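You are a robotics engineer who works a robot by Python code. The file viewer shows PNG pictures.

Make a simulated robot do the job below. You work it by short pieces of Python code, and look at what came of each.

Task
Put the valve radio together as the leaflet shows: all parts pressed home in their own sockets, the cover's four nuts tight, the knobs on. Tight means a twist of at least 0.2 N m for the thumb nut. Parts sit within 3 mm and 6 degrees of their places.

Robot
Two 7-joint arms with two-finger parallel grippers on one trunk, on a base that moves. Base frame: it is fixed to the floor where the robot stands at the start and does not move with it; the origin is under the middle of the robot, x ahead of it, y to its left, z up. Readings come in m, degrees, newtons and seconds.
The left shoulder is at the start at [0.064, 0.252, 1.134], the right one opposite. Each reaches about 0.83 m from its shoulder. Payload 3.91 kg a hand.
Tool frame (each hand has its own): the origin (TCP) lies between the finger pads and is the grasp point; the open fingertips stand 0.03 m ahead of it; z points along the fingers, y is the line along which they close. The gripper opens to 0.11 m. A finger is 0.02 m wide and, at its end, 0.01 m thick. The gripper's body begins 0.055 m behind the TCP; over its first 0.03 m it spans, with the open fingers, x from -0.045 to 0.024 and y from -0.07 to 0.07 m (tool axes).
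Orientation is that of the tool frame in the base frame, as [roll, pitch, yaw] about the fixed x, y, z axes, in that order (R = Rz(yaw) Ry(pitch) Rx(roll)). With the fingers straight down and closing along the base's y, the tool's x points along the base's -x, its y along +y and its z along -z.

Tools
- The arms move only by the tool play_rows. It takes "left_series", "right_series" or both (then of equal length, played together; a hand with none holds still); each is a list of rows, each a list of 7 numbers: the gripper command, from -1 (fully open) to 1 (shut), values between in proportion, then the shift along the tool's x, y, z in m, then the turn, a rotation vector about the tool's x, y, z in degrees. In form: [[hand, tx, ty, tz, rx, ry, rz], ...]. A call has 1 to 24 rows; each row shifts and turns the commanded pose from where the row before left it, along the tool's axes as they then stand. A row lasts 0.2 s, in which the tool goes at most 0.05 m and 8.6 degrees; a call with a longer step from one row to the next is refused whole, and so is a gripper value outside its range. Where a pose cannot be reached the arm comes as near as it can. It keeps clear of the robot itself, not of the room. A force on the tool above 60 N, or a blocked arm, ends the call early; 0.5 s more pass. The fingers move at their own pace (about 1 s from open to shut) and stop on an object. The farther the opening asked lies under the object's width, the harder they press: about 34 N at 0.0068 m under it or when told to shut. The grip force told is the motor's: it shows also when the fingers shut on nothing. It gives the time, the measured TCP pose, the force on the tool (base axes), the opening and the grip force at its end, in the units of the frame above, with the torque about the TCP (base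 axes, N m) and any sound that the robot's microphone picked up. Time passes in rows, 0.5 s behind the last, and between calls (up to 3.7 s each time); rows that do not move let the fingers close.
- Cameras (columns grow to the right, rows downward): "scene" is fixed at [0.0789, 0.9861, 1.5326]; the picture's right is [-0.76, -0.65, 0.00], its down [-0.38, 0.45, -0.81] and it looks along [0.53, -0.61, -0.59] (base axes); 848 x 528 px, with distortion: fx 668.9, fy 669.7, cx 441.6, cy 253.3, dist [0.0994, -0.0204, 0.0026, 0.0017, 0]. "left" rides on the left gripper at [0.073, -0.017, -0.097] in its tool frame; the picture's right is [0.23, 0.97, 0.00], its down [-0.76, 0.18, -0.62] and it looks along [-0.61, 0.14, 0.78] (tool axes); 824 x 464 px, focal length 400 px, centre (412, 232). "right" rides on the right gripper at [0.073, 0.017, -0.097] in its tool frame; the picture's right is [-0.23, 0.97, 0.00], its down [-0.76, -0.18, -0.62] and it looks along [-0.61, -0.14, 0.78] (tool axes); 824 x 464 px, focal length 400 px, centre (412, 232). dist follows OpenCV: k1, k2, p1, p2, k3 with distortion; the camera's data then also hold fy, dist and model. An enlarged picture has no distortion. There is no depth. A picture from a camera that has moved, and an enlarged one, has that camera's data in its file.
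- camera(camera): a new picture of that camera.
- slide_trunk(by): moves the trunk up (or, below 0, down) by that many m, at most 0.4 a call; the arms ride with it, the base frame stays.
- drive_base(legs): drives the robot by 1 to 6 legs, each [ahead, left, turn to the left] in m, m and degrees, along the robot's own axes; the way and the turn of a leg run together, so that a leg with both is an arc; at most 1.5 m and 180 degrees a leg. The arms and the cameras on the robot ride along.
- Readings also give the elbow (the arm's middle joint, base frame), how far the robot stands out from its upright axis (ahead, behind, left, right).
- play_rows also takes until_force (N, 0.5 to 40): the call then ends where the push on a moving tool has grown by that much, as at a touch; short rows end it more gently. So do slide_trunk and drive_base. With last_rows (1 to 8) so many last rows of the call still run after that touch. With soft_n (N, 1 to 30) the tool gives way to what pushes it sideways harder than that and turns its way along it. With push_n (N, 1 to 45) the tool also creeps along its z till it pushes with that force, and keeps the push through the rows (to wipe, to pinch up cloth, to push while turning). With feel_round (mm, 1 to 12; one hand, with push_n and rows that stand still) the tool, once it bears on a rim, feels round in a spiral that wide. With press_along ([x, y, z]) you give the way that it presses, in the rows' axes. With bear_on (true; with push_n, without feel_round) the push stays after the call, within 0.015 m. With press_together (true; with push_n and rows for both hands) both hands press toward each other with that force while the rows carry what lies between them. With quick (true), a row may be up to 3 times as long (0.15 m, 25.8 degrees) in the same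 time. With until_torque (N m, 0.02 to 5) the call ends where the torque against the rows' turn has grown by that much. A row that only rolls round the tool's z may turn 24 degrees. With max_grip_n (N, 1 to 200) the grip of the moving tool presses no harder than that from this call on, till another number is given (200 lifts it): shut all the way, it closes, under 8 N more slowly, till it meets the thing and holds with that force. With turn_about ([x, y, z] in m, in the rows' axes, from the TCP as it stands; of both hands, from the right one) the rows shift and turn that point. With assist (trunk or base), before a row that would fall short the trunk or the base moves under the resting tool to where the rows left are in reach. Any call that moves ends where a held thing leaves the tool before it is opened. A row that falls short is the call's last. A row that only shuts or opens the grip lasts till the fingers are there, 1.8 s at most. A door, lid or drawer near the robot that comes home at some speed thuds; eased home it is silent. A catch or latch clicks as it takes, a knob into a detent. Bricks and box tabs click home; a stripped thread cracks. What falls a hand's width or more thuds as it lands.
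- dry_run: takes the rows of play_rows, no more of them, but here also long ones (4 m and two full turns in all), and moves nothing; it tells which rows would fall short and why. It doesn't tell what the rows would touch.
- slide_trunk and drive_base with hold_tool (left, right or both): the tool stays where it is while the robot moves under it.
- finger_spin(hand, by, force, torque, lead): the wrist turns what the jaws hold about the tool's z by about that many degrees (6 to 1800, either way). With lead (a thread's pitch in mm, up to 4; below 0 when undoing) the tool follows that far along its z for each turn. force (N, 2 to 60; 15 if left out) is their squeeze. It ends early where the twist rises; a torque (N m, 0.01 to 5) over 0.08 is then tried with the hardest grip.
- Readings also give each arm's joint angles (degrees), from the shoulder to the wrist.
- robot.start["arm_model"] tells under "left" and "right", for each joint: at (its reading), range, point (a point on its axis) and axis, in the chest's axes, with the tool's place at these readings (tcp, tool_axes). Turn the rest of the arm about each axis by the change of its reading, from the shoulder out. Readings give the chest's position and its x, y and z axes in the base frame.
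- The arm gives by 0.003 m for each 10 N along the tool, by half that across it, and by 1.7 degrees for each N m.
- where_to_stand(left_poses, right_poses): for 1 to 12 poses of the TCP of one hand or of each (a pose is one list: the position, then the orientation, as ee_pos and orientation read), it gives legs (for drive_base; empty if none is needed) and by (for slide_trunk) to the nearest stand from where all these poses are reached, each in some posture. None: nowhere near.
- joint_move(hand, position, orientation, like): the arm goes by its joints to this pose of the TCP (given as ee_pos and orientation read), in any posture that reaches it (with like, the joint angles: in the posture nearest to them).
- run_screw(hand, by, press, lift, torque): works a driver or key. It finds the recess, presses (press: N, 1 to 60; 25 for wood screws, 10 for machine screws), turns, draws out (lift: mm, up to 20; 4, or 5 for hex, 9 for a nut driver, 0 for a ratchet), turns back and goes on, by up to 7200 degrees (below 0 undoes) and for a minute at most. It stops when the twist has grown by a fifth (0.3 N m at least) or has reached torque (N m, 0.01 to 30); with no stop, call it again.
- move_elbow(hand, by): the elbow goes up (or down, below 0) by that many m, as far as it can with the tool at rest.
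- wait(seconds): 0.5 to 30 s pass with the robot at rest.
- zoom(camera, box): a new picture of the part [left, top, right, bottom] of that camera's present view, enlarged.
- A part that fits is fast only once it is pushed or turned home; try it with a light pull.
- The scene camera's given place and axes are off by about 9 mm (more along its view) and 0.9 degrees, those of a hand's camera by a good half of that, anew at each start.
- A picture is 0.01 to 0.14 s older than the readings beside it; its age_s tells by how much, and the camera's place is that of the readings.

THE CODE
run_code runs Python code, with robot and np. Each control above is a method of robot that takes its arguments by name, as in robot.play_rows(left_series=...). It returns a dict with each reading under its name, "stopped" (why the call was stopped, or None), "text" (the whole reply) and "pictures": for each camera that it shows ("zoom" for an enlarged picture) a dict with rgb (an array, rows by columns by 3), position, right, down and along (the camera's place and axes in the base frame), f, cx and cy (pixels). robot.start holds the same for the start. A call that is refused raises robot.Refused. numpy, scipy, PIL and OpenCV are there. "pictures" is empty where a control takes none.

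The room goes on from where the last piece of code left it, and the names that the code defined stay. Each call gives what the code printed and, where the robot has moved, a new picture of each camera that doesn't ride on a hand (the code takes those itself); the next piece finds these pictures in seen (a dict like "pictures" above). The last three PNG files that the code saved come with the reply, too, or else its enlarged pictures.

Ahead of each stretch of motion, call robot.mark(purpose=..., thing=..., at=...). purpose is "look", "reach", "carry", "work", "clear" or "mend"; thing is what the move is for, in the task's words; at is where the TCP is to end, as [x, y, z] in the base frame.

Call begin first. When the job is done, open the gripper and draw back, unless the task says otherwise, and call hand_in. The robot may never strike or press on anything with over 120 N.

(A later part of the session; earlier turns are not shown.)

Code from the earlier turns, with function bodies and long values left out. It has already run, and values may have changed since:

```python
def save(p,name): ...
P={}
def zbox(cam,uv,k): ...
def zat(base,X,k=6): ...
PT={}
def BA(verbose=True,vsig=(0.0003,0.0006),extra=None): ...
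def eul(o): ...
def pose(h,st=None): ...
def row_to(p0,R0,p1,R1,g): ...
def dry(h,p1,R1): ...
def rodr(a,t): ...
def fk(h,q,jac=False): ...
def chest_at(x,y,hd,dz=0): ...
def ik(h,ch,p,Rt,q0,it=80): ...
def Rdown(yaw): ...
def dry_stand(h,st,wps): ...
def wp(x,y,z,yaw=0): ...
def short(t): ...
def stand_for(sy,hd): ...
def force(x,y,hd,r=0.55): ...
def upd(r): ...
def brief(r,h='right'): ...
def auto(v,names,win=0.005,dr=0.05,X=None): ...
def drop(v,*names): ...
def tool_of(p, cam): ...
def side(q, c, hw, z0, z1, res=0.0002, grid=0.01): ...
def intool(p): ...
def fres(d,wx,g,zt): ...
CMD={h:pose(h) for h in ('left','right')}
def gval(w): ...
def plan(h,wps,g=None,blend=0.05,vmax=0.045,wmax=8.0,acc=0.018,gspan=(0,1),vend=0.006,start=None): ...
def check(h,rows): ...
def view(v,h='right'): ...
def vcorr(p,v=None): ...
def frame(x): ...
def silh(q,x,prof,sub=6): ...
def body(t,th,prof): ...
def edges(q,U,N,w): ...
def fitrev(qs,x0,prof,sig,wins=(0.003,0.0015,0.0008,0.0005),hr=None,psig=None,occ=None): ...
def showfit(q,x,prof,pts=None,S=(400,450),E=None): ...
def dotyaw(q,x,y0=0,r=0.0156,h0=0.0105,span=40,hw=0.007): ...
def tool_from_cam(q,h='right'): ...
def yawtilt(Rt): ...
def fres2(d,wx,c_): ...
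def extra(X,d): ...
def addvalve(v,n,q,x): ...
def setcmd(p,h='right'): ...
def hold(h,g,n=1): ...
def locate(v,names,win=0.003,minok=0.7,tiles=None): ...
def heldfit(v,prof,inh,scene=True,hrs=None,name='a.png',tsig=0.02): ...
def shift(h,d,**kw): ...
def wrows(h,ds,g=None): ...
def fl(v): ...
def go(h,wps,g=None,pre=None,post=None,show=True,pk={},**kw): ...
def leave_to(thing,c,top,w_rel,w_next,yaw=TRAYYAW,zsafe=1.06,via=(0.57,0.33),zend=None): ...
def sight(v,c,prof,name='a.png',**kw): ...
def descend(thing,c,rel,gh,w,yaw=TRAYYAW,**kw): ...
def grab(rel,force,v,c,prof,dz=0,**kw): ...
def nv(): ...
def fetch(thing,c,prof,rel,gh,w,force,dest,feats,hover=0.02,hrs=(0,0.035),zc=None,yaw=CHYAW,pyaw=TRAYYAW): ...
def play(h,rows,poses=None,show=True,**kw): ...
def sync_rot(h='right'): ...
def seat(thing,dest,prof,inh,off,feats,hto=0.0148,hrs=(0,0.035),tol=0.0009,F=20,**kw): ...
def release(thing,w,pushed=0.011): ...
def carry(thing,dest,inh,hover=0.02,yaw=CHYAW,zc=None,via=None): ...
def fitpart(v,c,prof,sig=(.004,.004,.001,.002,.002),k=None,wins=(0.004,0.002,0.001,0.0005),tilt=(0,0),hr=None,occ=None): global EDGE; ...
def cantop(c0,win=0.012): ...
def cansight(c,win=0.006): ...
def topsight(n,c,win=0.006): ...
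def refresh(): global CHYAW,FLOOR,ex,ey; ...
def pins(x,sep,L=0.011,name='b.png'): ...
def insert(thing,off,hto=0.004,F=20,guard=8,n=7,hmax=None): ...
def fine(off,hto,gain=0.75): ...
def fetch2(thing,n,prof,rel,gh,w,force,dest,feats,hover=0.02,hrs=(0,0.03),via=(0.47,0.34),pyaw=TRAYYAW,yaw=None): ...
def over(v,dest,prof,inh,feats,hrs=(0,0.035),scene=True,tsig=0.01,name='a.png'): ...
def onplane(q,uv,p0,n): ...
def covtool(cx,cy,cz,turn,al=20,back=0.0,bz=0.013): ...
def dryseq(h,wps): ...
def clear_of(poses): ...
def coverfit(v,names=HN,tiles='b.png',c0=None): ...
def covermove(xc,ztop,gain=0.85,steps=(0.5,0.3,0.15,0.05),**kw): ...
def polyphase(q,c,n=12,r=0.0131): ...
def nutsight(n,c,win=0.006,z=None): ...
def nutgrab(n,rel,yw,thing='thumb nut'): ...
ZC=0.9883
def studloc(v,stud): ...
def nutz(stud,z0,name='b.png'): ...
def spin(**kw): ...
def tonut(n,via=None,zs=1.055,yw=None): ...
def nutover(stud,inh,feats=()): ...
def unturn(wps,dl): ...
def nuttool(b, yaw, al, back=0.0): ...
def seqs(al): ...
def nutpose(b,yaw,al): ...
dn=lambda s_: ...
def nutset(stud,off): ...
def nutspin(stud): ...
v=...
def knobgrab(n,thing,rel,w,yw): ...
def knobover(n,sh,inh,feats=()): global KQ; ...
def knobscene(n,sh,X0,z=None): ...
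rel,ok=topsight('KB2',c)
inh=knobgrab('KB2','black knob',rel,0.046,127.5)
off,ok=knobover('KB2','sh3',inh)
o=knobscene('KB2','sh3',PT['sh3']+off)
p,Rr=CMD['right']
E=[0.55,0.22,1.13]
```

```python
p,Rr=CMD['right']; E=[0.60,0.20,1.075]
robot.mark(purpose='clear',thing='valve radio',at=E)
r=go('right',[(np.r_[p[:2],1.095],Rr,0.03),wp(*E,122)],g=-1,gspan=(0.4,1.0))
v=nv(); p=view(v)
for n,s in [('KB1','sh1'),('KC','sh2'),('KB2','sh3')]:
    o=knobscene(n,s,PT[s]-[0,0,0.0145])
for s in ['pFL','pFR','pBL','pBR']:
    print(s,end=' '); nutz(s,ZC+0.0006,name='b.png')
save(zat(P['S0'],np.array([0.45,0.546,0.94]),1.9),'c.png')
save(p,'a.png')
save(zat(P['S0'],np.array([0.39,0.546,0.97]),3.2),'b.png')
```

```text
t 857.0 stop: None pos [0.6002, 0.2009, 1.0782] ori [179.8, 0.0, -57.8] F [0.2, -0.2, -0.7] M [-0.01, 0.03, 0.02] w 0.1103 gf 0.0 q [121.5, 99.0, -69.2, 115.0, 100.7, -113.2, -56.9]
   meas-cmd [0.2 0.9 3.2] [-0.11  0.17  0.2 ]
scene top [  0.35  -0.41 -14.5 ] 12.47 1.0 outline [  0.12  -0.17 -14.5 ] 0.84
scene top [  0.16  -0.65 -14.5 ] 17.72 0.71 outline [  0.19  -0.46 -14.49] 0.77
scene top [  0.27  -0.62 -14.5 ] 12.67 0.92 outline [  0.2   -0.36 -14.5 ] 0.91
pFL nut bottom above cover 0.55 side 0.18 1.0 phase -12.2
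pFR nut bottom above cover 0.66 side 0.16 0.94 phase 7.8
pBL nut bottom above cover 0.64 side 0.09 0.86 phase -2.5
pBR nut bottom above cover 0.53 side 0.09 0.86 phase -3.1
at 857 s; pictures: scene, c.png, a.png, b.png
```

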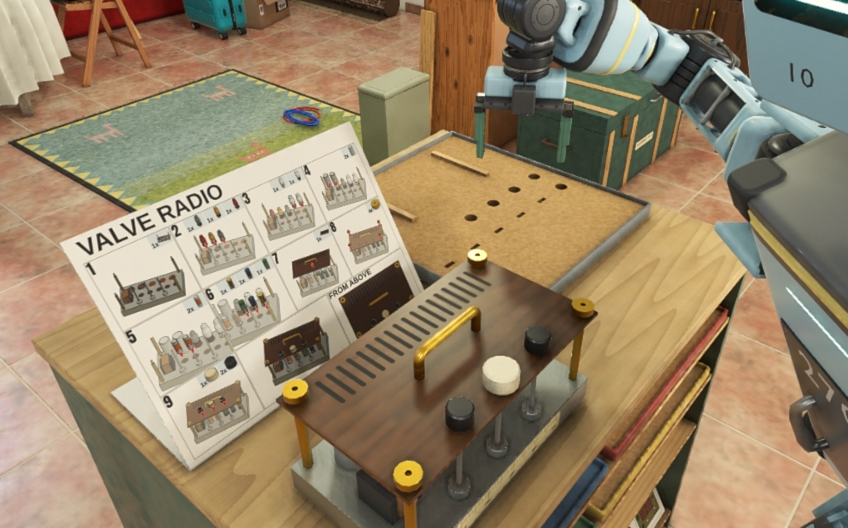

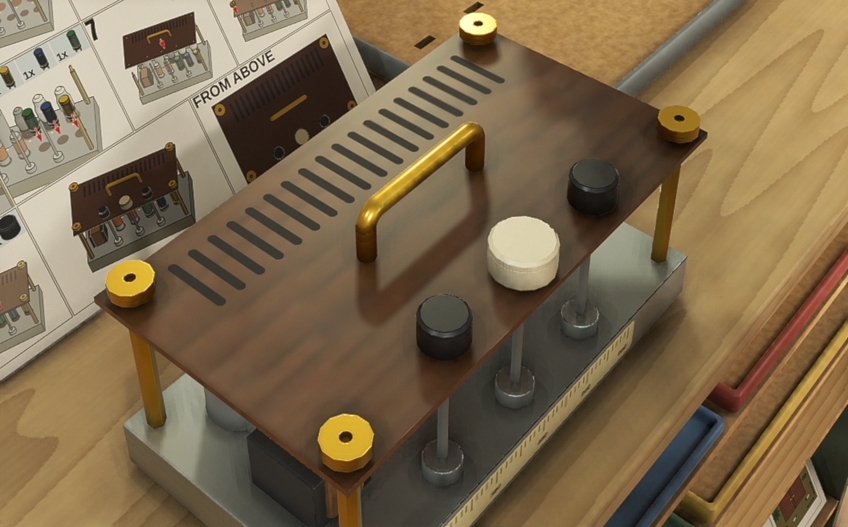

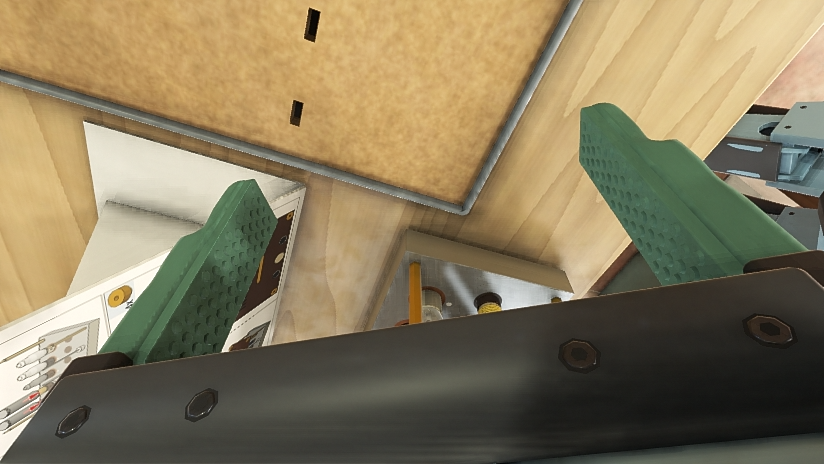

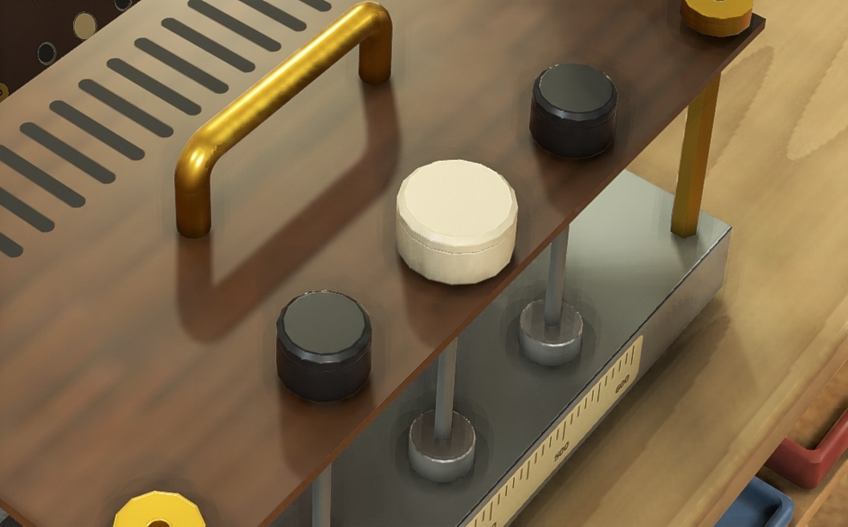

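```python
r=robot.camera(camera='left'); pl=r['pictures']['left']; save(pl,'a.png')
save(zbox('right',(465,285),4),'b.png')
save(zat(P['S0'],np.array([0.72,0.12,0.86]),2.2),'c.png')
```

```text
at 857 s; pictures: a.png, b.png, c.png
```

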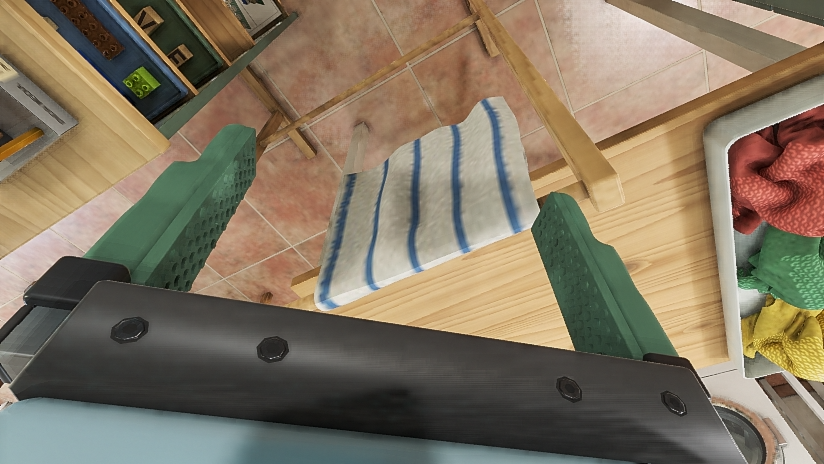

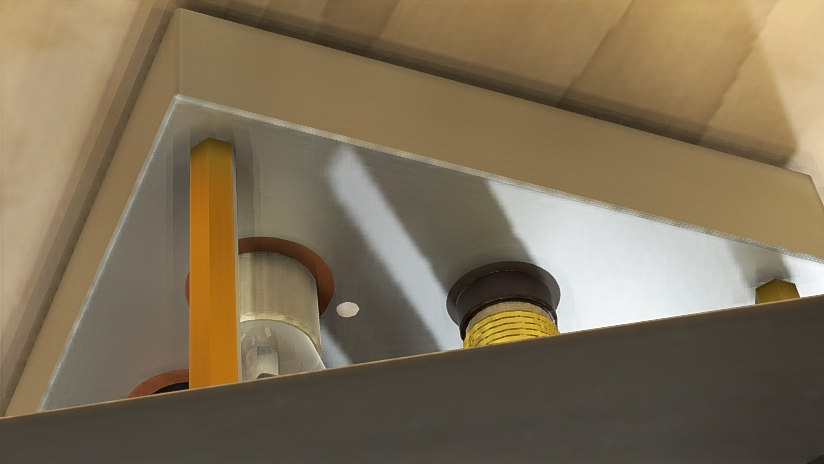

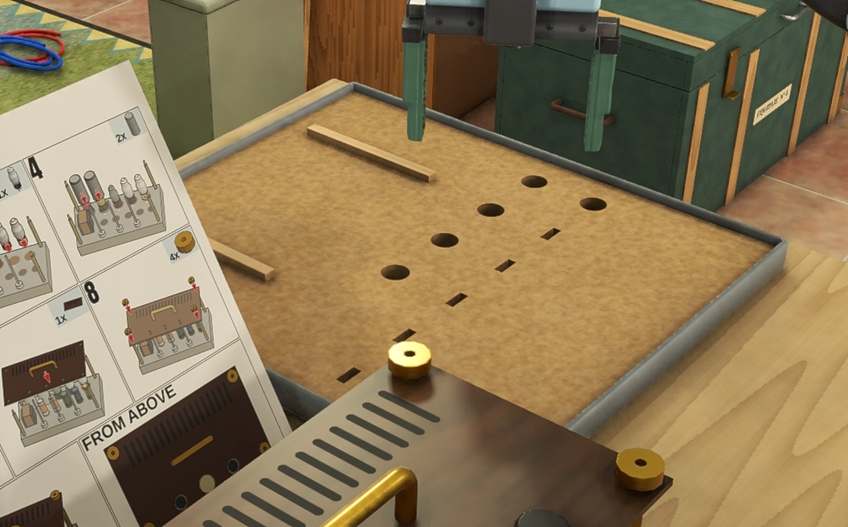

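Request:
hand_in()

```text
Handed in.
```

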